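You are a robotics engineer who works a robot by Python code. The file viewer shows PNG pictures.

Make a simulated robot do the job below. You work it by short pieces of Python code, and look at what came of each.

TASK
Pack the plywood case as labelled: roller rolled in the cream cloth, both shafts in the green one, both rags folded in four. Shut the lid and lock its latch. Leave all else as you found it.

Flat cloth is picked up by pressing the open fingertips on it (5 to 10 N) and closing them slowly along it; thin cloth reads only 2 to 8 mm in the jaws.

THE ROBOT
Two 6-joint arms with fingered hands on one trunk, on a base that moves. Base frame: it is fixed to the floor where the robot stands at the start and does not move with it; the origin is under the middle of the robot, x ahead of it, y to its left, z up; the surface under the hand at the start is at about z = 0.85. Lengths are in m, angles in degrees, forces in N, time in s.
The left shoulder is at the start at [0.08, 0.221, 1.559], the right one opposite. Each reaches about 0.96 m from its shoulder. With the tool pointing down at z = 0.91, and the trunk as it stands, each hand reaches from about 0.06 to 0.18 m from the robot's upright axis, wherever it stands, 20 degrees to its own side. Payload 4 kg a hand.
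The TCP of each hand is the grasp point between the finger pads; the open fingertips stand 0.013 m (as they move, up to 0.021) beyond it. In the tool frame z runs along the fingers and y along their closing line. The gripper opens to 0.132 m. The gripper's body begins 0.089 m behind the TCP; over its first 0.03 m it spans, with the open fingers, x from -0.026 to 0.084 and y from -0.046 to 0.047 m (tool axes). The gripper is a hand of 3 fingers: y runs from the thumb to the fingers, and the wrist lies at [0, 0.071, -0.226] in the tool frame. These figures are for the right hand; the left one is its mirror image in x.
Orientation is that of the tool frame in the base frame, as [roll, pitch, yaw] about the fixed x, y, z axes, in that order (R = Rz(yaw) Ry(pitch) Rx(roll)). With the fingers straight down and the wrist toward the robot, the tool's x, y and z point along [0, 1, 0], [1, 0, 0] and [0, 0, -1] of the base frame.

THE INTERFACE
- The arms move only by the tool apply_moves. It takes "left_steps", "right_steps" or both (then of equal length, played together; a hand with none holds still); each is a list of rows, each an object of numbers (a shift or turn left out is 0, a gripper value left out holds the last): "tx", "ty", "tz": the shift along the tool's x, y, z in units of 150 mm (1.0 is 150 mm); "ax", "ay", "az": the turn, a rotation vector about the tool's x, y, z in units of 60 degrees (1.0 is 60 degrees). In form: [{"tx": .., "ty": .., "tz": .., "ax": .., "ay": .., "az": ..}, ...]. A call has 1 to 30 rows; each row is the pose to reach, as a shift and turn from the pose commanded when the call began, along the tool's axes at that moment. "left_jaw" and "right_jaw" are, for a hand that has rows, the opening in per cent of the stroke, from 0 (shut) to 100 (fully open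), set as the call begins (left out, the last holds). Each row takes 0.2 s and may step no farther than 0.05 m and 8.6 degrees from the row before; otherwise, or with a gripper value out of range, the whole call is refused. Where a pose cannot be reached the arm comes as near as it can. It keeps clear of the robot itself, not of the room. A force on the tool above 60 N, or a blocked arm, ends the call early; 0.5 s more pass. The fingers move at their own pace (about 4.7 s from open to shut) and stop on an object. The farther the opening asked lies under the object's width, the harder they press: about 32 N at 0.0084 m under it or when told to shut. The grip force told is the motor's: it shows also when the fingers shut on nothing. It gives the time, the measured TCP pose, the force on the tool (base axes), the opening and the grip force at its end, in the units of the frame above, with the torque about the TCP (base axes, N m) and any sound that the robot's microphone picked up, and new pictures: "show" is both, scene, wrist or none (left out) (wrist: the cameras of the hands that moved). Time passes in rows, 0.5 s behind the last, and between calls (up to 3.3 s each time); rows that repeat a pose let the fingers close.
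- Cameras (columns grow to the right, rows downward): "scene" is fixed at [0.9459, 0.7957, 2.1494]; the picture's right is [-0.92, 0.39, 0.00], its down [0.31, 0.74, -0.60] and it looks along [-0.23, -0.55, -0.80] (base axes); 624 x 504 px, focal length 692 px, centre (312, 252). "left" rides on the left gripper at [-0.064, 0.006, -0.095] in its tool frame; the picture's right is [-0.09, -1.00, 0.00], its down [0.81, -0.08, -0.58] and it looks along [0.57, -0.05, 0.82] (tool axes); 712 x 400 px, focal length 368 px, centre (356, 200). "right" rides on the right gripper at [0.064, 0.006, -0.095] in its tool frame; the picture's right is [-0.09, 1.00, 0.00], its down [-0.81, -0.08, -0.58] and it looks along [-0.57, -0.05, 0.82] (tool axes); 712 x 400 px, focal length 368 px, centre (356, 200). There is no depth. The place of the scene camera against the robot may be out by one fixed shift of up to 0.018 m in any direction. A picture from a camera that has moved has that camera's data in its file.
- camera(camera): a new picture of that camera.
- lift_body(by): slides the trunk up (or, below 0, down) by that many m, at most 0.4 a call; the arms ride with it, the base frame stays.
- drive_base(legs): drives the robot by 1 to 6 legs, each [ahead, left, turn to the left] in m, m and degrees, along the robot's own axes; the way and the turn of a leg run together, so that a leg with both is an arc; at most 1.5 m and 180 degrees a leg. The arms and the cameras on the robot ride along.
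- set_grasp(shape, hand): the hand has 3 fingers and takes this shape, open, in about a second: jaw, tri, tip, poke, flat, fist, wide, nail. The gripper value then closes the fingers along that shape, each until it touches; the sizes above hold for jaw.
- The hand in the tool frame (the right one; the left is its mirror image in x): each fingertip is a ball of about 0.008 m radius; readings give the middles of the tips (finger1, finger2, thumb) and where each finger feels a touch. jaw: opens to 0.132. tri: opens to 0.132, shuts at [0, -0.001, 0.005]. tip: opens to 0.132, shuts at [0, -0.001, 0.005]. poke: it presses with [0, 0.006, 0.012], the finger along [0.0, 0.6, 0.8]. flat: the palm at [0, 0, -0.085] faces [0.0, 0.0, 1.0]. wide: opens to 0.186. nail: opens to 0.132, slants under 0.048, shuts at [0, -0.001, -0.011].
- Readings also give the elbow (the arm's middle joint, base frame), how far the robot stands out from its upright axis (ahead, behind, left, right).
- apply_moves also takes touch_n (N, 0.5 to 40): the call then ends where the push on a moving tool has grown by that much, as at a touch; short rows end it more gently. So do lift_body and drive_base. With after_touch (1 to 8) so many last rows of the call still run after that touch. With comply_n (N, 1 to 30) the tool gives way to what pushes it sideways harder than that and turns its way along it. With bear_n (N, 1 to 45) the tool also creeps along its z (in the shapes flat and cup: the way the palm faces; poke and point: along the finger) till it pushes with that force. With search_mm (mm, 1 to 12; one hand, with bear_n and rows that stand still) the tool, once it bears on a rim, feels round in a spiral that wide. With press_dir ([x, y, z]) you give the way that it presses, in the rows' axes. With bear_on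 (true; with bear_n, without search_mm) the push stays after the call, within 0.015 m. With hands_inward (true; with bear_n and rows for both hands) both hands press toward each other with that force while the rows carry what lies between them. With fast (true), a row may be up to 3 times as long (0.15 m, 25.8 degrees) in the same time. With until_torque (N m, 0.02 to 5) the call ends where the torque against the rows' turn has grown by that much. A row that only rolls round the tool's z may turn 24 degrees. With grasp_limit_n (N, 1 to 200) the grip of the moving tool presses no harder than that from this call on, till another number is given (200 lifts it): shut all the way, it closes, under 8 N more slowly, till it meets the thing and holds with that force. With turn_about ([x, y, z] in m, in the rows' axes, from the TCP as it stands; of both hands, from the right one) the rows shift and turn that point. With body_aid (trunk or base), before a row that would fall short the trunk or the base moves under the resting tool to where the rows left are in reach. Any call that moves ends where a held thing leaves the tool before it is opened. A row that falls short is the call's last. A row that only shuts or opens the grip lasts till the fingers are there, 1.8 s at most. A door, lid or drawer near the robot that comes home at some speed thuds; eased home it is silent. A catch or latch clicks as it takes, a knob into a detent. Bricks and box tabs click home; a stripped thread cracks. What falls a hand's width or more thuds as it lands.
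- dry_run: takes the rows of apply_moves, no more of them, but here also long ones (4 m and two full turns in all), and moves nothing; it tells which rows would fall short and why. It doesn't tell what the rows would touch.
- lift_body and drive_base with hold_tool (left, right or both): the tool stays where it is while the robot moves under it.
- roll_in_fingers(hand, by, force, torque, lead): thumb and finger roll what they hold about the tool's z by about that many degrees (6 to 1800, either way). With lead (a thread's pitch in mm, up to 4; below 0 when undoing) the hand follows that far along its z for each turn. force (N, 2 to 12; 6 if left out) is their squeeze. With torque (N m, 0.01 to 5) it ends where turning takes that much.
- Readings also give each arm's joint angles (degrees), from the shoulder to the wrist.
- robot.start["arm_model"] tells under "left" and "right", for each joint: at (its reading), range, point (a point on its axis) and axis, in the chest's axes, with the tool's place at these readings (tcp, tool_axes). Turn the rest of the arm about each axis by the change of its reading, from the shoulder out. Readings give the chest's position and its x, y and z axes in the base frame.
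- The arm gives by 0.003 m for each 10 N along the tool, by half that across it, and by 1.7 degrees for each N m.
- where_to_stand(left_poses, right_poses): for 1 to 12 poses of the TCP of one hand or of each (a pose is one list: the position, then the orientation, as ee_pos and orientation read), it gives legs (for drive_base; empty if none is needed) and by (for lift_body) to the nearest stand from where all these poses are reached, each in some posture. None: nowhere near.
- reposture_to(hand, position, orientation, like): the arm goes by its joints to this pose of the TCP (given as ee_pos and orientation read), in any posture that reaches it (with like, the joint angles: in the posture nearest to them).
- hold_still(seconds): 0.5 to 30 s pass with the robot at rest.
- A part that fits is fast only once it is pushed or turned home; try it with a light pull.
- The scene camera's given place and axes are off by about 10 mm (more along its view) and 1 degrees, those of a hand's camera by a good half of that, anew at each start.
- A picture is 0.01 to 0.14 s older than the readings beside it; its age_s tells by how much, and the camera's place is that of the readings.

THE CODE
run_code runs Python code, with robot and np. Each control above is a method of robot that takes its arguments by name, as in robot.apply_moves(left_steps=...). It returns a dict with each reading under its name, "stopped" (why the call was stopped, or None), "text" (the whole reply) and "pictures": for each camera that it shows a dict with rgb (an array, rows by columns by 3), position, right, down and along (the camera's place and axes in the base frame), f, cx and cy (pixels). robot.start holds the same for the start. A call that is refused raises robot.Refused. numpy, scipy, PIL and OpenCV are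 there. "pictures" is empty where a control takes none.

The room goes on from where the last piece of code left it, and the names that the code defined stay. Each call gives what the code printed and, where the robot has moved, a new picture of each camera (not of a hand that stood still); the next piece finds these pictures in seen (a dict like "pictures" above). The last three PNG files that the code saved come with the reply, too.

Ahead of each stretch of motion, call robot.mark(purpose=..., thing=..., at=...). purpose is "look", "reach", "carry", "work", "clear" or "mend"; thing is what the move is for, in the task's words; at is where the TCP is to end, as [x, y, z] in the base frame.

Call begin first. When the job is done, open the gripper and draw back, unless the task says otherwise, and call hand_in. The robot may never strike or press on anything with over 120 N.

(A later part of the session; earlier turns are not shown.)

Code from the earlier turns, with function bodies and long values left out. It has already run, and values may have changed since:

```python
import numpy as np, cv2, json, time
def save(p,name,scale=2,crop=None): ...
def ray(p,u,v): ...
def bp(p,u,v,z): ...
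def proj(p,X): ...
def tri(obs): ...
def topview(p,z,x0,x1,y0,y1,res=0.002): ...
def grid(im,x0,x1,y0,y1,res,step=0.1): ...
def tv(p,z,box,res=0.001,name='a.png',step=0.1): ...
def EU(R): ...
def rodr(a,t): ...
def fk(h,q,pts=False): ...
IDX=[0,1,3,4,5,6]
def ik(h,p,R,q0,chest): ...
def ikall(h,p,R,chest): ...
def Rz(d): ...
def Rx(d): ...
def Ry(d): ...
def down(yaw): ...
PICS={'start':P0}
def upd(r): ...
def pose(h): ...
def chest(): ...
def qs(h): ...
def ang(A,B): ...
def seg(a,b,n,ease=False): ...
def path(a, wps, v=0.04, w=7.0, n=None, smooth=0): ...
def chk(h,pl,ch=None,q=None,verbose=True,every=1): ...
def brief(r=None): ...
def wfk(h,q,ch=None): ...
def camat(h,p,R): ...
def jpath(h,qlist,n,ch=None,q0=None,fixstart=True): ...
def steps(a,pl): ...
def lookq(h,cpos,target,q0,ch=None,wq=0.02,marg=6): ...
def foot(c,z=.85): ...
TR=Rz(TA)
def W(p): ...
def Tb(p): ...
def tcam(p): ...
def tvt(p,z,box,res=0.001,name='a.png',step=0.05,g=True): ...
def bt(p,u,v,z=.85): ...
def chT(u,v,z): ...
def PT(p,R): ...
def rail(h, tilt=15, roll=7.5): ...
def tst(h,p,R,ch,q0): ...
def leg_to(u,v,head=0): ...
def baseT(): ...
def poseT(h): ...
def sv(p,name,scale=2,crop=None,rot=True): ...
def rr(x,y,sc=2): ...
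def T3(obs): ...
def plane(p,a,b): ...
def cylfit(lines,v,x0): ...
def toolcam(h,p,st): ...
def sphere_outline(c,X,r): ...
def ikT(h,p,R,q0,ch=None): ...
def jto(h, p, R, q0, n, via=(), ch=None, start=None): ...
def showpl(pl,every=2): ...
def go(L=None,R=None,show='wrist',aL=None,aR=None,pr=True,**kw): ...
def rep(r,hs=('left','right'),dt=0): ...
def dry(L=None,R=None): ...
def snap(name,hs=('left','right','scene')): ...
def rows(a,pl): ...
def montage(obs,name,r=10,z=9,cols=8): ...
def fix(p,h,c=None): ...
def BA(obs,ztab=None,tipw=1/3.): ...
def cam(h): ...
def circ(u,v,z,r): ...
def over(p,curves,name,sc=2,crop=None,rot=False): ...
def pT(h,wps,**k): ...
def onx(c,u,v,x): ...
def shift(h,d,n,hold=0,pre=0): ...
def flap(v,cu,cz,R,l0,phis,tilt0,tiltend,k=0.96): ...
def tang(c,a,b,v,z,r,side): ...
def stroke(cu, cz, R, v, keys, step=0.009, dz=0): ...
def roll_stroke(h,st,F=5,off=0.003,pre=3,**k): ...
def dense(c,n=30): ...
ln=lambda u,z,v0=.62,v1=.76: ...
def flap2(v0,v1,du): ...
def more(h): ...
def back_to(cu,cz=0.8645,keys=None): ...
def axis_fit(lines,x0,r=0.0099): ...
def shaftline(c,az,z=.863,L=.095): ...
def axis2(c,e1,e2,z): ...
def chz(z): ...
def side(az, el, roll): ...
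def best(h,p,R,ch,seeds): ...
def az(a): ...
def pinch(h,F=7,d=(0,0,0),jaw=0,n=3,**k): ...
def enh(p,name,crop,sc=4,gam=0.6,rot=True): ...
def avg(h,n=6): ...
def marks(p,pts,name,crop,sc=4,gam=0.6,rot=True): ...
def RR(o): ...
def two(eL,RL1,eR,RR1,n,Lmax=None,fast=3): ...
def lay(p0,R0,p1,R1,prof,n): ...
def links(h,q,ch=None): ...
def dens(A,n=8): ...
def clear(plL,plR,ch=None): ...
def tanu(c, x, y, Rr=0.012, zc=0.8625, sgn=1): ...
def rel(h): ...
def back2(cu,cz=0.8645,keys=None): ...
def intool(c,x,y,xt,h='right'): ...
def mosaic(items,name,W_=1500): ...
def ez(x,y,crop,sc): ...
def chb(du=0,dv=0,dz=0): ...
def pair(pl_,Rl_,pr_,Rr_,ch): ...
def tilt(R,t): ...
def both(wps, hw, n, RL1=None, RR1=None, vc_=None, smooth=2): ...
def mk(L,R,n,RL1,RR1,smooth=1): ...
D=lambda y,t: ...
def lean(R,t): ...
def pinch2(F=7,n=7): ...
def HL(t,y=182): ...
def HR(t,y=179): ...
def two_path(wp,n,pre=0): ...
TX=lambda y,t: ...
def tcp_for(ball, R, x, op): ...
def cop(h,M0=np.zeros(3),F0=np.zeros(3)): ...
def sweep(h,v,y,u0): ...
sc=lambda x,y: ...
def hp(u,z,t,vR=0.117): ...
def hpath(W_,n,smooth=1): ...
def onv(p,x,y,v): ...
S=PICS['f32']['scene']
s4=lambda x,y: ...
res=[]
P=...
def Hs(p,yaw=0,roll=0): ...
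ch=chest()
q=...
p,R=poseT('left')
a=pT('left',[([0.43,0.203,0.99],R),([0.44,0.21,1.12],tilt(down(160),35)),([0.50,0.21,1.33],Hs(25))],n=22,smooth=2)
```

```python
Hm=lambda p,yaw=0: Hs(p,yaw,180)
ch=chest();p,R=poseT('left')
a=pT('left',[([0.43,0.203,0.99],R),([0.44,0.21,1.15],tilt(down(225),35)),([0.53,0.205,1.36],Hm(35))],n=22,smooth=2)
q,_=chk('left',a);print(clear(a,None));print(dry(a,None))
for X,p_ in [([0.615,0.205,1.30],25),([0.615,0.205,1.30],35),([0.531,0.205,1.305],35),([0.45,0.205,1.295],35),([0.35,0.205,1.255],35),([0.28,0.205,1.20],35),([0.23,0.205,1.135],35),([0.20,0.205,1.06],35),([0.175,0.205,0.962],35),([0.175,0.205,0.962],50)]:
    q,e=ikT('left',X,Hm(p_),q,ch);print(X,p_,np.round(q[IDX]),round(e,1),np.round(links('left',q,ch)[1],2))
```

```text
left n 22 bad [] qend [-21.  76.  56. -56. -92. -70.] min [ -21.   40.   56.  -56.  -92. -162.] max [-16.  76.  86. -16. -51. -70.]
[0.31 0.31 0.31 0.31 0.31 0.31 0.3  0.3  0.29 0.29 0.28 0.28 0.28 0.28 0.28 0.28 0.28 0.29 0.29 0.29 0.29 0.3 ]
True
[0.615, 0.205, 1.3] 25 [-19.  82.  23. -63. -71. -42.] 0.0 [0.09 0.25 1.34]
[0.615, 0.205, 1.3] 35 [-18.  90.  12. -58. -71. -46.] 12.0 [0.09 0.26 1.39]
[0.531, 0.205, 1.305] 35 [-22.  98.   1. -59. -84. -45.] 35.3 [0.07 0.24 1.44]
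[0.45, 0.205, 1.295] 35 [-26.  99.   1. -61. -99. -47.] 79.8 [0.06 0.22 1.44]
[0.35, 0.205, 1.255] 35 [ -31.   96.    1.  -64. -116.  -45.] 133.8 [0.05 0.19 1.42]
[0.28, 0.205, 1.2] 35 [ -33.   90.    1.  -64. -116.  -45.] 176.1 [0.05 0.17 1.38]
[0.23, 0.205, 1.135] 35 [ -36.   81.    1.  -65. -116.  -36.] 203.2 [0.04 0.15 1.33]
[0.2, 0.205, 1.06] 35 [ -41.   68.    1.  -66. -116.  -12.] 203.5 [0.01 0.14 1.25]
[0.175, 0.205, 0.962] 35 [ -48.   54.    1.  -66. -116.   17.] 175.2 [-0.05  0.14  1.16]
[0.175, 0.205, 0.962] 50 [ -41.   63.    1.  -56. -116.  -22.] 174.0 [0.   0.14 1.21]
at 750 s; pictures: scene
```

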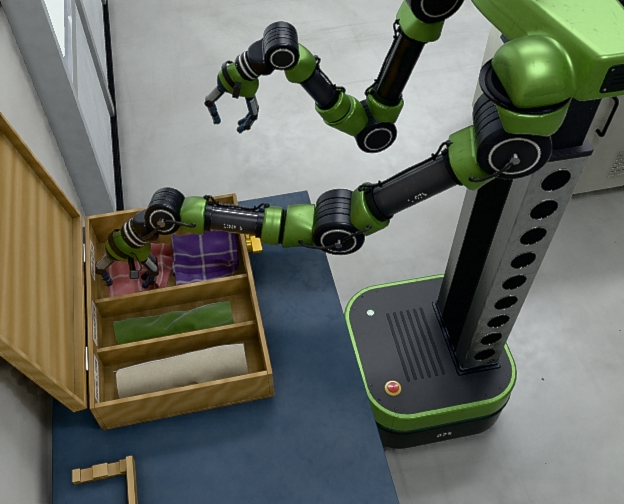

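```python
HG=np.array([0.531,0,0.950])
def lidpt(th,r,h,v): # th: opening angle; r along the lid from the hinge; h above the lid's lower face
    t=np.radians(th);return np.array([HG[0]-r*np.cos(t)+h*np.sin(t),v,HG[2]+r*np.sin(t)+h*np.cos(t)])
q0,_=chk('left',a,verbose=False)
def arcchk(h,Rf,ch,q,v=0.205,r=0.357,hh=0.012,pr=True):
    Q=[];E=[]
    for th in [102,90,75,60,45,30,15,0]:
        q,e=ikT(h,lidpt(th,r,hh,v),Rf(th),q,ch);Q.append(q[IDX]);E.append(e)
    Q=np.array(Q);return np.round(Q.min(0)).astype(int),np.round(Q.max(0)).astype(int),round(max(E),1)
for du,dv,dz in [(0,0,0),(0.04,0,0),(0.04,-0.08,0),(0,-0.08,0),(0.04,0,0.08),(0,-0.15,0)]:
    for p0,p1 in [(20,20),(25,25),(25,10),(20,40)]:
        print((du,dv,dz),(p0,p1),*arcchk('left',lambda th:Hm(p1+(p0-p1)*th/102),chb(du,dv,dz),q0))
```

```text
(0, 0, 0) (20, 20) [-47  -6  31 -76 -97 -72] [-19  77 126 -62 -70 -30] 0.0
(0, 0, 0) (25, 25) [ -46   -5   20  -73 -101  -76] [-19  84 126 -60 -70 -36] 0.0
(0, 0, 0) (25, 10) [-48  -8  20 -82 -93 -70] [-19  84 125 -61 -70 -18] 0.0
(0, 0, 0) (20, 40) [ -42    1   31  -70 -108  -81] [-19  77 125 -61 -70 -40] 0.0
(0.04, 0, 0) (20, 20) [ -52  -10   54  -79 -101  -75] [-20  66 131 -62 -76 -29] 0.0
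(0.04, 0, 0) (25, 25) [ -51   -9   50  -77 -104  -79] [-20  70 131 -60 -79 -35] 0.0
(0.04, 0, 0) (25, 10) [-54 -12  50 -83 -97 -73] [-20  70 130 -60 -79 -17] 0.0
(0.04, 0, 0) (20, 40) [ -47   -3   54  -74 -111  -84] [-20  66 131 -61 -76 -51] 0.0
(0.04, -0.08, 0) (20, 20) [-41 -20  64 -74 -95 -80] [-14  62 140 -56 -74 -30] 0.0
(0.04, -0.08, 0) (25, 25) [ -40  -18   61  -70 -100  -85] [-14  65 140 -55 -77 -37] 0.0
(0.04, -0.08, 0) (25, 10) [-43 -22  61 -82 -93 -79] [-14  65 139 -55 -77 -16] 0.0
(0.04, -0.08, 0) (20, 40) [ -36  -12   64  -67 -106  -89] [-14  62 139 -55 -74 -56] 0.0
(0, -0.08, 0) (20, 20) [-36 -15  47 -72 -93 -77] [-13  70 134 -56 -69 -32] 0.0
(0, -0.08, 0) (25, 25) [-35 -13  43 -68 -97 -82] [-13  73 134 -54 -71 -39] 0.0
(0, -0.08, 0) (25, 10) [-37 -17  43 -80 -90 -76] [-13  73 134 -55 -71 -18] 0.0
(0, -0.08, 0) (20, 40) [ -31   -7   47  -63 -104  -87] [-13  70 133 -55 -69 -51] 0.0
(0.04, 0, 0.08) (20, 20) [-52 -11  53 -77 -98 -64] [-20  60 124 -63 -73 -16] 0.0
(0.04, 0, 0.08) (25, 25) [ -51  -11   50  -74 -100  -69] [-20  63 125 -61 -75 -22] 0.0
(0.04, 0, 0.08) (25, 10) [-54 -12  50 -82 -95 -64] [-20  63 123 -62 -75  -3] 0.0
(0.04, 0, 0.08) (20, 40) [ -47   -7   53  -70 -106  -72] [-20  60 126 -62 -73 -39] 0.0
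(0, -0.15, 0) (20, 20) [-22 -21  54 -68 -89 -81] [ -7  66 139 -50 -66 -36] 0.0
(0, -0.15, 0) (25, 25) [-22 -19  50 -63 -94 -86] [ -7  70 139 -49 -69 -44] 0.0
(0, -0.15, 0) (25, 10) [-23 -23  50 -78 -88 -80] [ -7  70 139 -50 -67 -19] 0.0
(0, -0.15, 0) (20, 40) [ -19  -11   54  -55 -100  -91] [ -7  66 138 -50 -66 -57] 0.0
at 750 s; pictures: none, as the robot has not moved
```

```python
p,R=poseT('left')
t4=np.array([0.53,0.205,1.345])
a=[PT(p+[-0.006,0,0.02],R)]+path(PT(p+[-0.006,0,0.02],R),[PT([0.43,0.203,0.99],R),PT([0.44,0.21,1.15],tilt(down(222),35)),PT(t4,Hm(30))],n=19,smooth=2)
chk('left',a)
if dry(a,None):
    robot.mark(purpose='reach',thing='lid',at=W(t4).tolist())
    go(L=a,show=None)
    Ra=avg('right',6);Sa=avg('scene',10);La=avg('left',8);PICS['g1']={'left':La,'right':Ra,'scene':Sa}
    save(La,'a.png',2);save(Sa,'b.png',6,(90,190,280,320));enh(Ra,'c.png',(240,40,520,170),5,gam=0.8)
```

```text
left n 20 bad [] qend [-21.  70.  62. -58. -89. -67.] min [ -21.   40.   59.  -58.  -89. -162.] max [-16.  70.  86. -16. -49. -67.]
t 754.0 stopped None wall 13
  > left joints allow a turn about the tool's z of: [90.0, -250.0]
  left [0.5291 0.2048 1.3449] z [ 0.866 -0.001 -0.5  ] y [-0.002 -1.    -0.002] F [-0.1  2.5  0.8] w 0.0592 g 0.1 q [-22.  69.  64. -58. -90. -69.]
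at 754 s; pictures: scene, left, a.png, b.png, c.png
```

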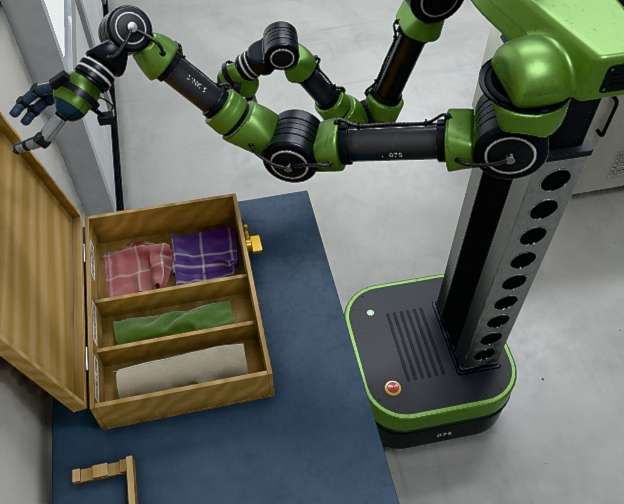

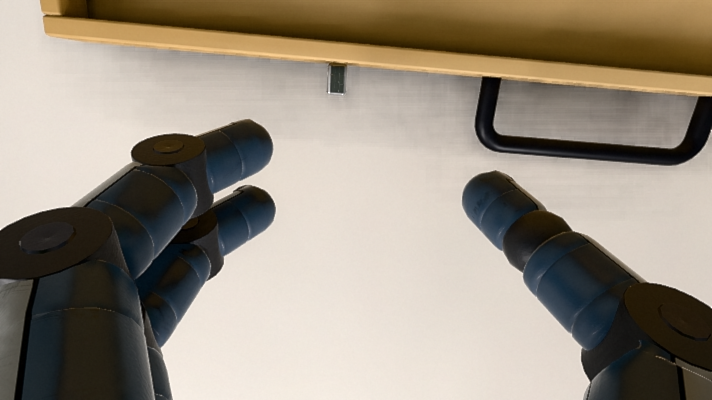

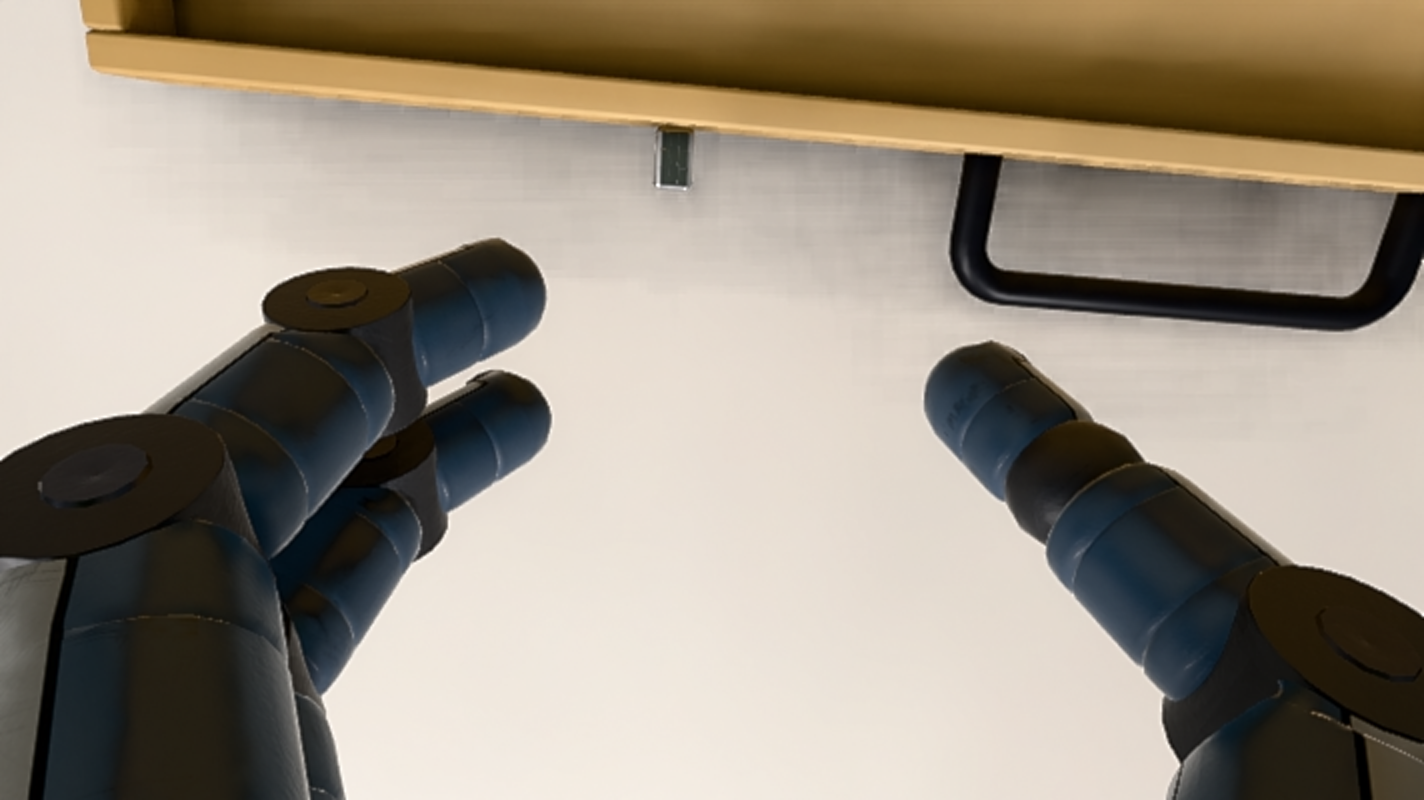

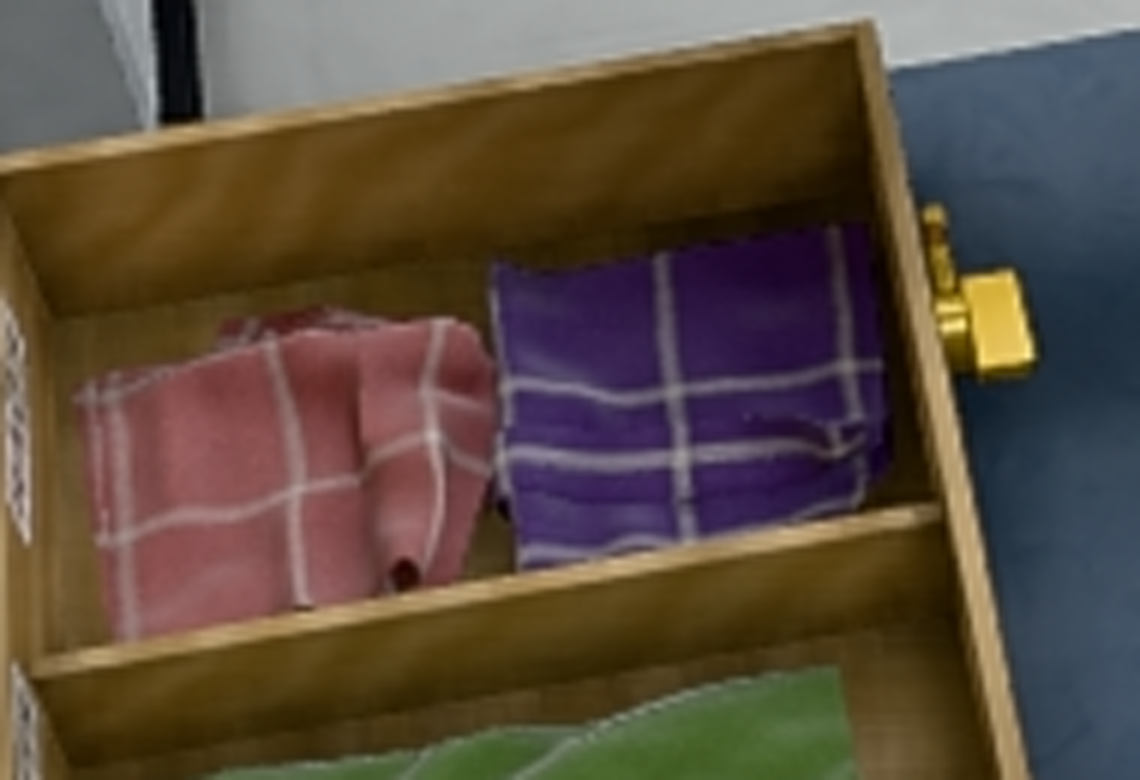

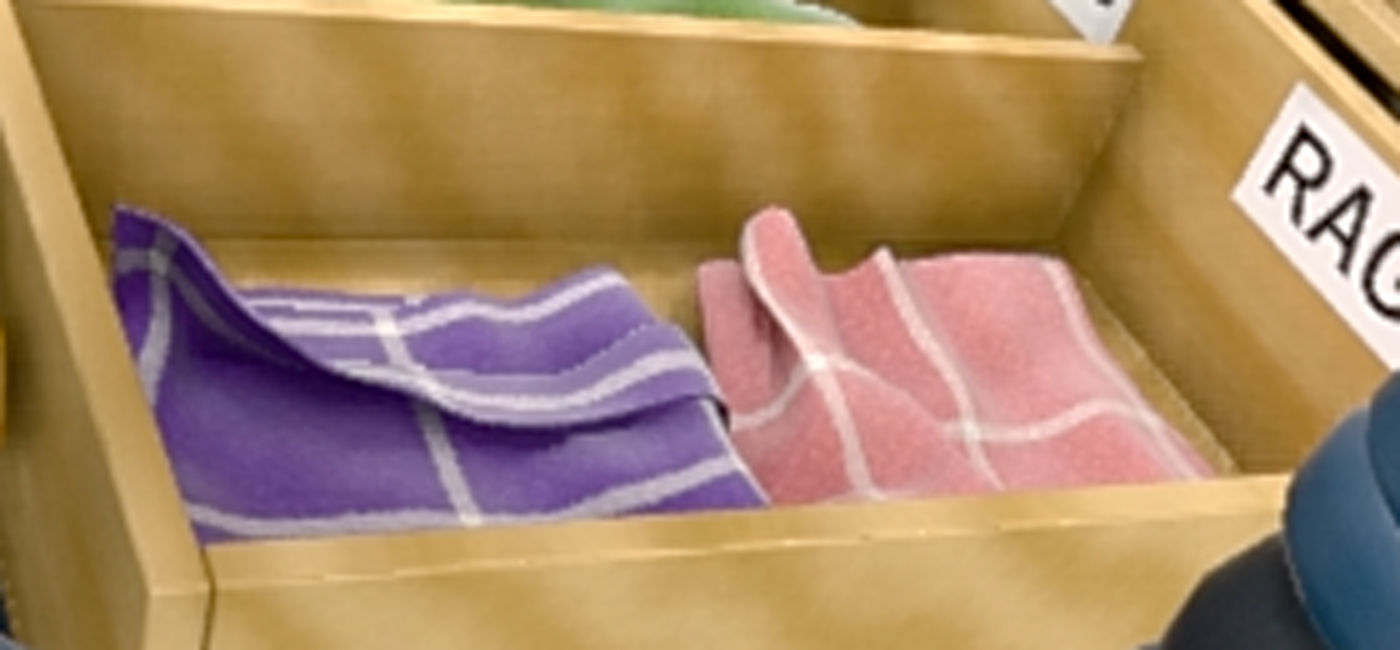

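```python
cr5=(240,40,520,170);s6=lambda x,y:(90+x/6,190+y/6)
print('pink loop',T3([(Ra,*ez(772,208,cr5,5)),(Sa,*s6(403,560))]))
print('pink X',T3([(Ra,*ez(820,363,cr5,5)),(Sa,*s6(433,437))]))
print('purple tip',T3([(Ra,*ez(115,207,cr5,5)),(Sa,*s6(868,428))]))
print('purple X',T3([(Ra,*ez(160,258,cr5,5)),(Sa,*s6(848,440))]))
print('purple mid',T3([(Ra,*ez(468,520,cr5,5)),(Sa,*s6(672,394))]))
def onplane(p,x,y,X0,n):
    o=Tb(np.array(p['position']));d=np.array(p['along'])+np.array(p['right'])*(x-p['cx'])/p['f']+np.array(p['down'])*(y-p['cy'])/p['f'];d=TR.T@d
    return o+d*((X0-o)@n)/(d@n)
for th in (102,103,104):
    t=np.radians(th);n=np.array([np.sin(t),0,np.cos(t)]);e=np.array([-np.cos(t),0,np.sin(t)])
    f=lambda X:np.round([(X-HG)@e,(X-HG)@n,X[1]],4)
    print(th,'corner',f(onplane(La,88/2,70/2,HG,n)),'inner',f(onplane(La,178/2,36/2,HG,n)),'edge',f(onplane(La,675/2,124/2,HG,n)),f(onplane(La,1400/2,190/2,HG,n)))
    for hh in (0.008,0.013): print('   h',hh,'pin',f(onplane(La,672/2,190/2,HG+hh*n,n)),'handle',[f(onplane(La,x/2,y/2,HG+hh*n,n)).tolist() for x,y in [(983,158),(970,250),(1020,288),(1170,300),(1330,312),(1412,200)]])
enh(La,'a.png',(300,0,712,200),3.5,gam=0.5,rot=False)
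```

```text
pink loop (array([0.3877, 0.229 , 0.893 ]), [array([-0.8,  0.1]), array([0.5, 0.1])])
pink X (array([0.3736, 0.1722, 0.8894]), [array([ 0.3, -0. ]), array([-0.1, -0.1])])
purple tip (array([0.2158, 0.2124, 0.9031]), [array([0.7, 0. ]), array([-0.3, -0.1])])
purple X (array([0.2243, 0.2088, 0.8932]), [array([1.4, 0. ]), array([-0.7, -0.1])])
purple mid (array([0.284 , 0.1529, 0.865 ]), [array([-0.7,  0. ]), array([0.4, 0. ])])
102 corner [0.3437 0.     0.0538] inner [0.3346 0.     0.0754] edge [0.3441 0.     0.1914] [ 0.3445 -0.      0.3781]
   h 0.008 pin [0.3599 0.008  0.1915] handle [[0.3453, 0.008, 0.2716], [0.3689, 0.008, 0.2726], [0.378, 0.008, 0.2884], [0.378, 0.008, 0.3311], [0.3779, 0.008, 0.3777], [0.3464, 0.008, 0.3899]]
   h 0.013 pin [0.36   0.013  0.1914] handle [[0.3451, 0.013, 0.2735], [0.3693, 0.013, 0.2745], [0.3786, 0.013, 0.2907], [0.3786, 0.013, 0.3345], [0.3785, 0.013, 0.3823], [0.3462, 0.013, 0.3948]]
103 corner [0.3434 0.     0.0494] inner [0.334  0.     0.0717] edge [0.3439 0.     0.1912] [ 0.3443 -0.      0.3838]
   h 0.008 pin [0.3602 0.008  0.1913] handle [[0.3453, 0.008, 0.2739], [0.3696, 0.008, 0.2751], [0.379, 0.008, 0.2915], [0.379, 0.008, 0.3356], [0.3789, 0.008, 0.3838], [0.3464, 0.008, 0.3958]]
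   h 0.013 pin [0.3605 0.013  0.1912] handle [[0.3451, 0.013, 0.2758], [0.3701, 0.013, 0.277], [0.3797, 0.013, 0.2938], [0.3797, 0.013, 0.339], [0.3795, 0.013, 0.3883], [0.3462, 0.013, 0.4007]]
104 corner [ 0.3433 -0.      0.0449] inner [0.3336 0.     0.068 ] edge [0.3437 0.     0.1911] [0.3442 0.     0.3895]
   h 0.008 pin [0.3607 0.008  0.1912] handle [[0.3453, 0.008, 0.2762], [0.3704, 0.008, 0.2776], [0.3801, 0.008, 0.2945], [0.3802, 0.008, 0.3401], [0.38, 0.008, 0.3898], [0.3464, 0.008, 0.4017]]
   h 0.013 pin [0.3611 0.013  0.1911] handle [[0.3453, 0.013, 0.2781], [0.3709, 0.013, 0.2795], [0.3809, 0.013, 0.2969], [0.3809, 0.013, 0.3436], [0.3807, 0.013, 0.3944], [0.3464, 0.013, 0.4066]]
at 754 s; pictures: a.png
```

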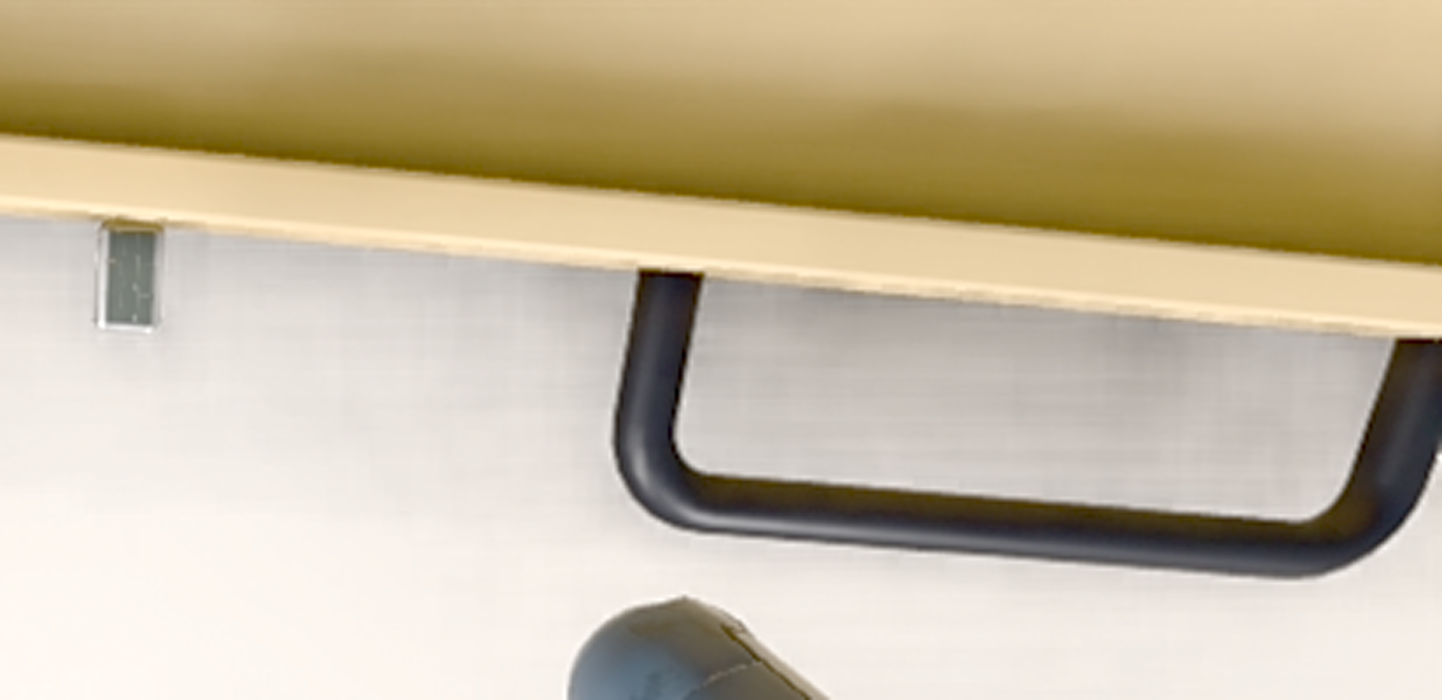

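```python
save(Sa,'a.png',4,(0,0,160,260));sv(Ra,'b.png',2)
print([np.round(bt(Sa,x,y,0.0),3) for x,y in [(121,205),(112,110),(101,5),(116,205)]])
Hp=lambda p: Hs(p,0,-90)   # fingers above
Hu=lambda p: Hs(p,0,90)    # fingers below
print(np.round(Hp(30),2),np.round(Hu(30),2))
for nm,Hf,j6 in (('palm down',Hp,10),('fingers below',Hu,-160)):
    for du,dv,dz in [(0,0,0),(0.045,0,0),(0.045,0,0.08),(0.045,0,0.15)]:
        for p0,p1 in [(30,10),(30,25),(22,10)]:
            q=qs('left').copy();q[-1]=j6;q[4]=-10;q[5]=-60
            print(nm,(du,dv,dz),(p0,p1),*arcchk('left',lambda th:Hf(p1+(p0-p1)*th/102),chb(du,dv,dz),q,v=0.333,r=0.378,hh=0.011))
```

```text
[array([ 0.597, -0.836,  0.   ]), array([ 0.606, -1.423,  0.   ]), array([ 0.625, -2.265,  0.   ]), array([ 0.617, -0.841,  0.   ])]
[[-0.   -0.5   0.87]
 [-1.    0.    0.  ]
 [-0.   -0.87 -0.5 ]] [[-0.    0.5   0.87]
 [ 1.    0.    0.  ]
 [-0.    0.87 -0.5 ]]
palm down (0, 0, 0) (30, 10) [-14 -29  62   3 -42 135] [ -2  62 140  41  39 173] 20.1
palm down (0, 0, 0) (30, 25) [-14 -31  62   2 -52 126] [ -2  62 145  52  18 173] 22.8
palm down (0, 0, 0) (22, 10) [-14 -29  64  21  12   9] [ -3  58 139 165  39 156] 5.7
palm down (0.045, 0, 0) (30, 10) [-19 -36  77   2 -47 133] [ -2  55 146  41  43 173] 21.2
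palm down (0.045, 0, 0) (30, 25) [-19 -38  77   0 -57 126] [ -2  55 148  52  24 173] 24.6
palm down (0.045, 0, 0) (22, 10) [-19 -36  79   3 -38 136] [ -2  51 145  38  43 173] 19.5
palm down (0.045, 0, 0.08) (30, 10) [-19 -35  77   4 -36 117] [ -2  48 139  58  54 173] 19.1
palm down (0.045, 0, 0.08) (30, 25) [-19 -35  77   4 -42 117] [ -2  48 142  61  33 173] 21.6
palm down (0.045, 0, 0.08) (22, 10) [-19 -35  77  21  13  10] [ -4  45 137 165  54 157] 1.4
palm down (0.045, 0, 0.15) (30, 10) [-19 -32  73  19  10  11] [ -3  43 130 165  65 162] 1.8
palm down (0.045, 0, 0.15) (30, 25) [-19 -34  73  29  14  11] [ -3  43 134 165  42 152] 3.0
palm down (0.045, 0, 0.15) (22, 10) [-19 -32  72  19   6  17] [ -4  41 128 159  65 162] 0.0
fingers below (0, 0, 0) (30, 10) [ -36   26    1 -136 -116    4] [ -3 107  12  -1 -82 163] 287.1
fingers below (0, 0, 0) (30, 25) [ -37   50    1  -49 -116    4] [ -3 107  12  -1 -84 100] 280.8
fingers below (0, 0, 0) (22, 10) [ -12  -25   32   -9 -116    3] [ -3  84 146  -2 -70  13] 31.4
fingers below (0.045, 0, 0) (30, 10) [ -16  -33   44  -12 -116    3] [ -3  81 148  -1 -67  17] 55.0
fingers below (0.045, 0, 0) (30, 25) [ -13  -24   44   -9 -116    3] [ -3  81 148  -1 -94  12] 72.2
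fingers below (0.045, 0, 0) (22, 10) [ -16  -33   57  -13 -116    3] [ -3  73 148  -2 -67  17] 41.9
fingers below (0.045, 0, 0.08) (30, 10) [ -16  -34   51  -13 -116    3] [ -3  71 147  -1 -54  21] 29.8
fingers below (0.045, 0, 0.08) (30, 25) [ -13  -28   51   -6 -116    3] [ -3  71 146  -1 -79  14] 46.9
fingers below (0.045, 0, 0.08) (22, 10) [ -16  -34   61  -13 -116    3] [ -3  64 147  -2 -54  21] 16.7
fingers below (0.045, 0, 0.15) (30, 10) [ -16  -32   52  -16 -116    4] [ -3  65 140  -1 -43  24] 6.4
fingers below (0.045, 0, 0.15) (30, 25) [ -13  -28   52   -6 -116    4] [ -3  65 140  -1 -67  15] 23.5
fingers below (0.045, 0, 0.15) (22, 10) [ -16  -32   61  -16 -113    4] [ -3  58 139  -2 -43  24] 0.0
at 754 s; pictures: a.png, b.png
```

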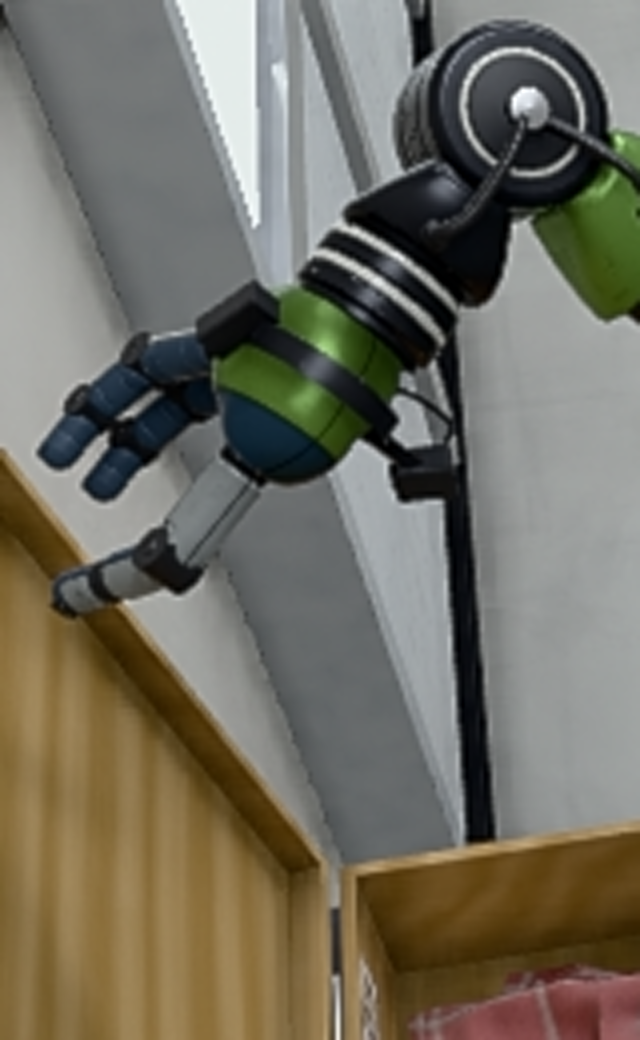

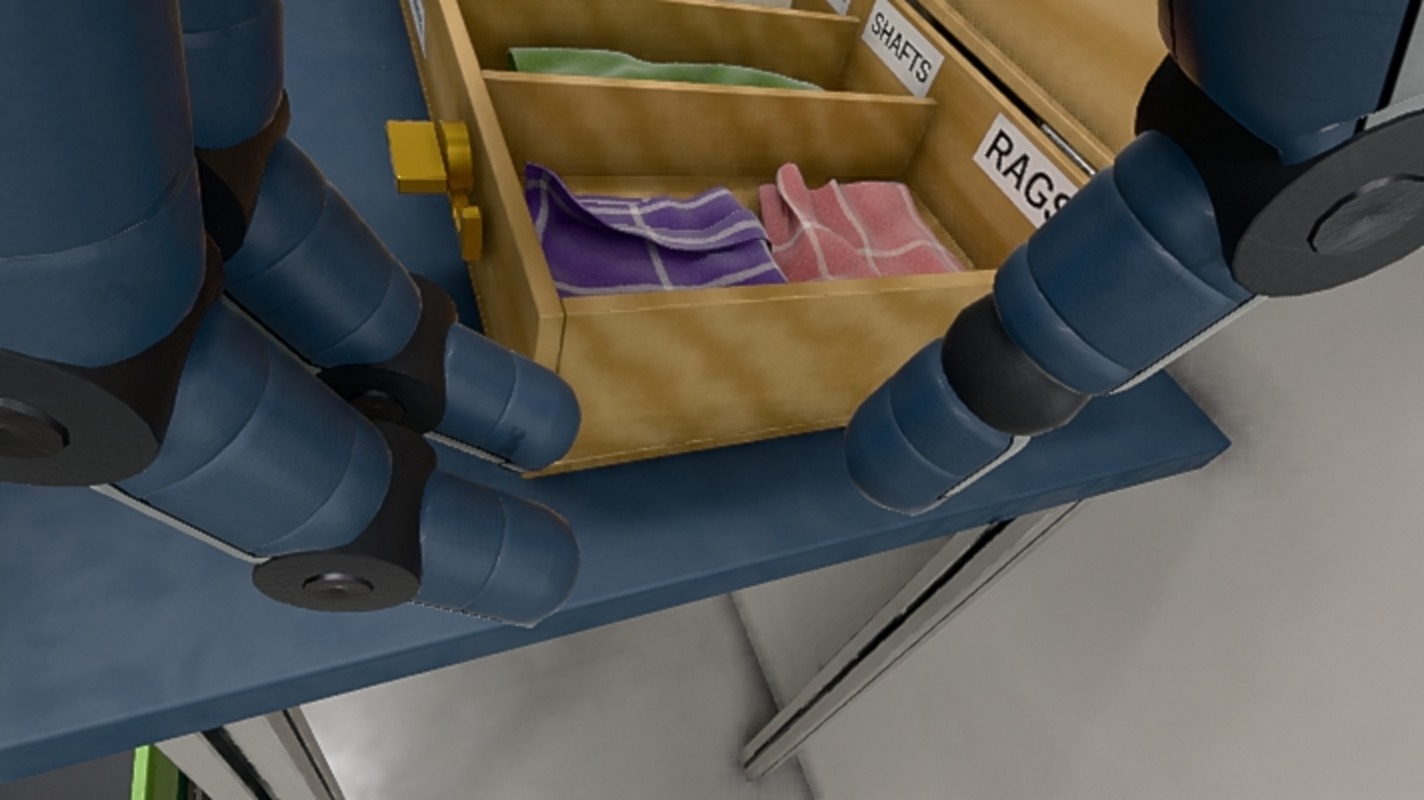

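```python
print([np.round(bt(Ra,*rr(*q),0.0),3) for q in [(731,597),(775,700),(818,798)]],'bench corner',np.round(bt(Ra,*rr(1230,443),0.85),3),'leg',np.round(bt(Ra,*rr(755,780),0.0),3))
HU=lambda p: Hs(p,0,90)    # fingers above (palm down)
HB=lambda p: Hs(p,0,-90)   # fingers below
for nm,Hf,j6 in (('above',HU,10),('below',HB,-160)):
    for du,dv,dz in [(0,0,0),(0,0,0.08),(0,0,0.15),(0.03,0,0.15),(0,-0.1,0.1)]:
        for p0,p1 in [(30,10),(30,25),(20,5),(20,-5)]:
            q=qs('left').copy();q[-1]=j6;q[4]=-10;q[5]=-60
            print(nm,(du,dv,dz),(p0,p1),*arcchk('left',lambda th:Hf(p1+(p0-p1)*th/102),chb(du,dv,dz),q,v=0.333,r=0.378,hh=0.011))
```

```text
[array([0.637, 0.288, 0.   ]), array([0.641, 0.108, 0.   ]), array([ 0.646, -0.04 , -0.   ])] bench corner [ 0.617 -0.006  0.85 ] leg [0.563 0.012 0.   ]
above (0, 0, 0) (30, 10) [ -36   26    1 -136 -116    4] [ -3 107  12  -1 -82 163] 287.1
above (0, 0, 0) (30, 25) [ -37   50    1  -49 -116    4] [ -3 107  12  -1 -84 100] 280.8
above (0, 0, 0) (20, 5) [ -13  -27   37  -11 -116    3] [ -3  82 147  -2 -61  15] 22.4
above (0, 0, 0) (20, -5) [ -14  -30   37  -17 -116    3] [ -3  82 147  -2 -45  21] 11.0
above (0, 0, 0.08) (30, 10) [ -28   21    1 -144 -116    4] [ -3 100  12  -1 -73 167] 273.5
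above (0, 0, 0.08) (30, 25) [ -37   28    1  -99 -116    4] [ -3 100  12  -1 -73 142] 263.2
above (0, 0, 0.08) (20, 5) [ -13  -28   42  -13 -116    3] [ -3  72 140  -2 -48  19] 0.0
above (0, 0, 0.08) (20, -5) [ -14  -29   42  -23 -110    3] [ -3  72 139  -2 -32  28] 0.0
above (0, 0, 0.15) (30, 10) [ -34   18    1 -149 -116    4] [ -3  94  12  -1 -65 169] 252.1
above (0, 0, 0.15) (30, 25) [ -38   21    1 -121 -116    4] [ -3  94  12  -1 -61 155] 245.2
above (0, 0, 0.15) (20, 5) [ -13  -26   42  -16 -105    4] [ -3  67 133  -2 -37  23] 0.0
above (0, 0, 0.15) (20, -5) [ -14  -27   42  -32 -101    4] [ -3  67 131  -2 -23  39] 0.0
above (0.03, 0, 0.15) (30, 10) [ -14  -30   44  -14 -116    4] [ -3  68 138  -1 -44  22] 3.8
above (0.03, 0, 0.15) (30, 25) [ -12  -26   44   -6 -116    4] [ -3  68 138  -1 -68  14] 21.0
above (0.03, 0, 0.15) (20, 5) [ -15  -30   57  -19 -108    4] [ -3  60 136  -2 -36  27] 0.0
above (0.03, 0, 0.15) (20, -5) [ -16  -31   57  -39 -104    4] [ -3  60 136  -2 -23  47] 0.0
above (0, -0.1, 0.1) (30, 10) [   5   20    1    1 -116 -167] [ 34  98  12 143 -71  -4] 267.9
above (0, -0.1, 0.1) (30, 25) [   5   26    1    1 -116 -144] [ 39  98  12 102 -70  -4] 256.1
above (0, -0.1, 0.1) (20, 5) [   5  -27   43    2 -113  -21] [ 16  71 138  15 -45  -4] 0.0
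above (0, -0.1, 0.1) (20, -5) [   5  -28   43    2 -107  -33] [ 17  71 137  27 -30  -4] 0.0
below (0, 0, 0) (30, 10) [ -14  -29   62 -159  -43 -173] [ -3  62 140  -9 -15 -24] 3.6
below (0, 0, 0) (30, 25) [ -14  -31   62 -128  -53 -173] [ -3  62 145  -9 -16 -54] 5.7
below (0, 0, 0) (20, 5) [ -14  -28   64 -163  -46 -173] [ -3  57 137 -11 -10 -20] 0.0
below (0, 0, 0) (20, -5) [ -15  -26   64 -165  -61 -172] [ -3  57 134 -12 -11 -19] 4.8
below (0, 0, 0.08) (30, 10) [ -14  -28   61 -163  -50 -173] [ -3  55 132 -10 -12 -18] 0.0
below (0, 0, 0.08) (30, 25) [ -14  -29   61 -148  -40 -173] [ -3  55 136  -9 -15 -33] 0.9
below (0, 0, 0.08) (20, 5) [ -14  -27   62 -165  -58 -167] [ -3  52 129 -16  -5 -16] 0.4
below (0, 0, 0.08) (20, -5) [ -16  -24   62 -165  -74 -164] [ -3  52 126 -20  -5 -16] 6.8
below (0, 0, 0.15) (30, 10) [ -14  -26   58 -165  -61 -168] [ -3  51 124 -14  -9 -15] 0.0
below (0, 0, 0.15) (30, 25) [ -14  -27   58 -156  -38 -171] [ -3  51 128 -12 -10 -23] 0.0
below (0, 0, 0.15) (20, 5) [ -15  -24   56 -165  -70 -173] [ -2  48 120  -7   5 -14] 10.2
below (0, 0, 0.15) (20, -5) [ -16  -21   56 -165  -87 -173] [ -2  48 117  -7   5 -13] 10.2
below (0.03, 0, 0.15) (30, 10) [ -17  -30   68 -163  -63 -169] [ -3  46 129 -13 -10 -17] 0.0
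below (0.03, 0, 0.15) (30, 25) [ -17  -32   68 -153  -40 -171] [ -3  46 132 -12 -13 -26] 0.0
below (0.03, 0, 0.15) (20, 5) [ -16  -28   67 -165  -71 -155] [ -3  43 124 -28  -4 -15] 0.0
below (0.03, 0, 0.15) (20, -5) [ -18  -25   63 -165  -88 -144] [ -3  43 121 -38  -4 -14] 4.7
below (0, -0.1, 0.1) (30, 10) [   4  -27   61  -53  -29 -173] [  17   54  130   -4   54 -123] 18.5
below (0, -0.1, 0.1) (30, 25) [   4  -28   61  -57  -35 -173] [  17   54  133   -4   31 -120] 20.9
below (0, -0.1, 0.1) (20, 5) [   4  -26   60  -87  -15 -173] [ 17  51 127  -4  61 -88] 15.4
below (0, -0.1, 0.1) (20, -5) [   4  -23   60  -39  -11 -173] [  16   51  123   -4   77 -136] 13.9
at 754 s; pictures: none, as the robot has not moved
```

```python
B=lidpt(102,0.378,0.011,0.333);RG=HU(23);print(B)
pre=B-0.055*RG[:,2]+[0,0,0.001]
robot.mark(purpose='reach',thing='lid',at=W(pre).tolist())
r=upd(robot.lift_body(by=0.15,hold_tool='left'));rep(r);print(chest()[0])
a=pT('left',[(pre,RG)],n=13);chk('left',a);print(clear(a,None))
if dry(a,None):
    go(L=a,left_jaw=15,show=None,grasp_limit_n=16)
    La=avg('left',8);PICS['g2']=La
    marks(La,{'B':B,'c1':lidpt(102,0.3445,0.011,0.273),'c2':lidpt(102,0.3445,0.011,0.393),'e':lidpt(102,0.3445,0,0.333)},'a.png',(0,0,712,400),2,rot=False)
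```

```text
[0.6204 0.333  1.3175]
t 756.8 stopped None wall 0
  left [0.5291 0.2043 1.3444] z [ 0.867 -0.002 -0.498] y [-0.004 -1.    -0.003] F [0.1 3.1 0.5] w 0.0592 g 0.1 q [-22.  54.  67. -59. -83. -58.]
  right [ 0.1719 -0.0708  1.1997] z [ 0.256 -0.003 -0.967] y [-0.934  0.258 -0.248] F [-1.7  0.1 -2.2] w 0.0372 g 0.0 q [  -3.    9.  139.  -11.  -94. -168.]
[ 0.1839 -0.0485  1.4984]
left n 13 bad [] qend [ -3.  60.  63.  -2. -95.   4.] min [-20.  56.  63. -55. -97. -53.] max [ -3.  60.  65.  -2. -85.   4.]
[0.29 0.3  0.31 0.32 0.33 0.34 0.35 0.36 0.37 0.38 0.39 0.4  0.41]
t 760.4 stopped None wall 5
  > left joints allow a turn about the tool's z of: [170.0, -160.0]
  left [0.569  0.3338 1.3399] z [ 0.919 -0.002 -0.394] y [0.394 0.005 0.919] F [0.9 2.6 3.6] w 0.0189 g 0.0 q [ -3.  59.  65.  -2. -97.   4.]
at 760 s; pictures: scene, right, left, a.png
```

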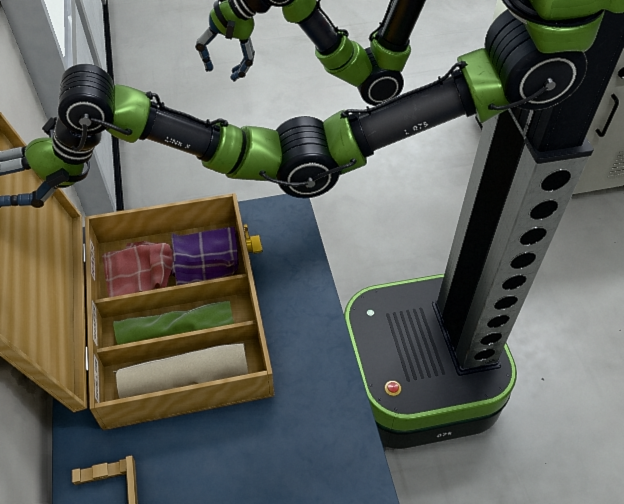

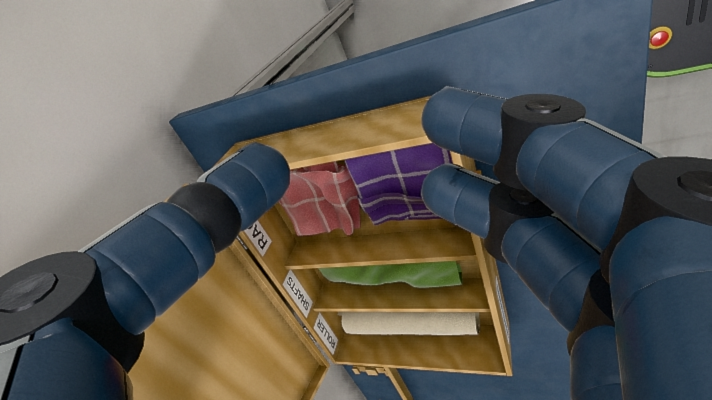

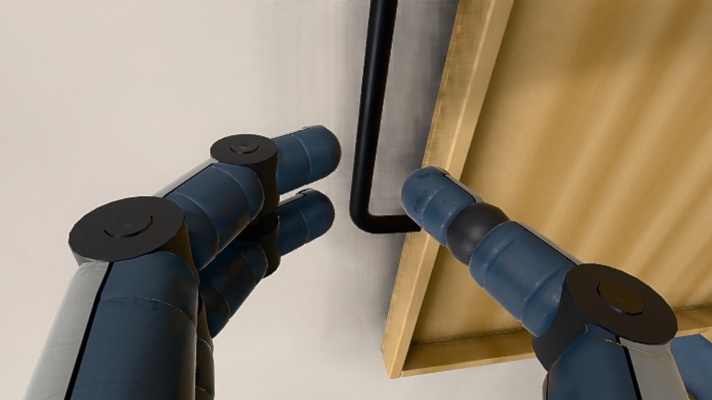

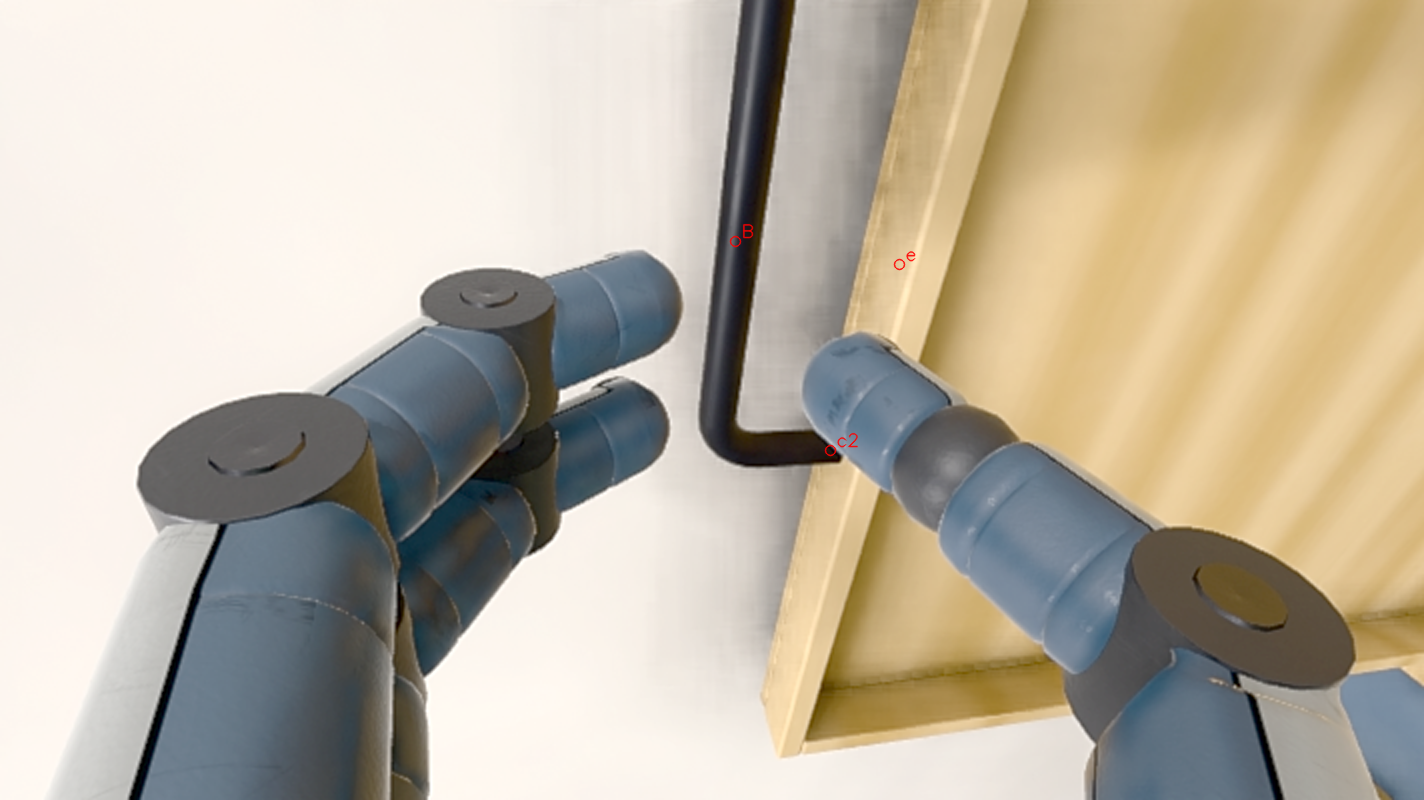

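```python
X,e=T3([(PICS['g1']['left'],1368/2,301/2),(La,724/2,440/2)]);t=np.radians(102);n_=np.array([np.sin(t),0,np.cos(t)]);e_=np.array([-np.cos(t),0,np.sin(t)])
print(X,e,(X-HG)@e_,(X-HG)@n_)
g=B-0.0035*RG[:,2]+0.001*RG[:,1]
a=pT('left',[(g,RG)],n=6);chk('left',a)
if dry(a,None) and abs((X-HG)@n_-0.011)<0.005:
    robot.mark(purpose='reach',thing='lid',at=W(g).tolist())
    go(L=a,show=None,touch_n=5)
    La=avg('left',4);PICS['g3']=La;save(La,'a.png',2)
```

```text
[0.6192 0.3886 1.3141] [array([-2.6,  0.1]), array([0.6, 2. ])] 0.3744628456036247 0.010559732934335063
left n 6 bad [] qend [ -3.  69.  40.  -2. -82.   4.] min [ -3.  61.  40.  -2. -94.   4.] max [ -3.  69.  60.  -2. -82.   4.]
t 763.1 stopped None wall 3
  > left joints allow a turn about the tool's z of: [330.0, -340.0]
  left [0.6182 0.3333 1.3194] z [ 0.923  0.002 -0.386] y [ 0.386 -0.001  0.923] F [-0.3  0.5  0.3] w 0.0189 g 0.0 q [ -3.  67.  44.  -2. -83.   4.]
at 763 s; pictures: scene, left, a.png
```

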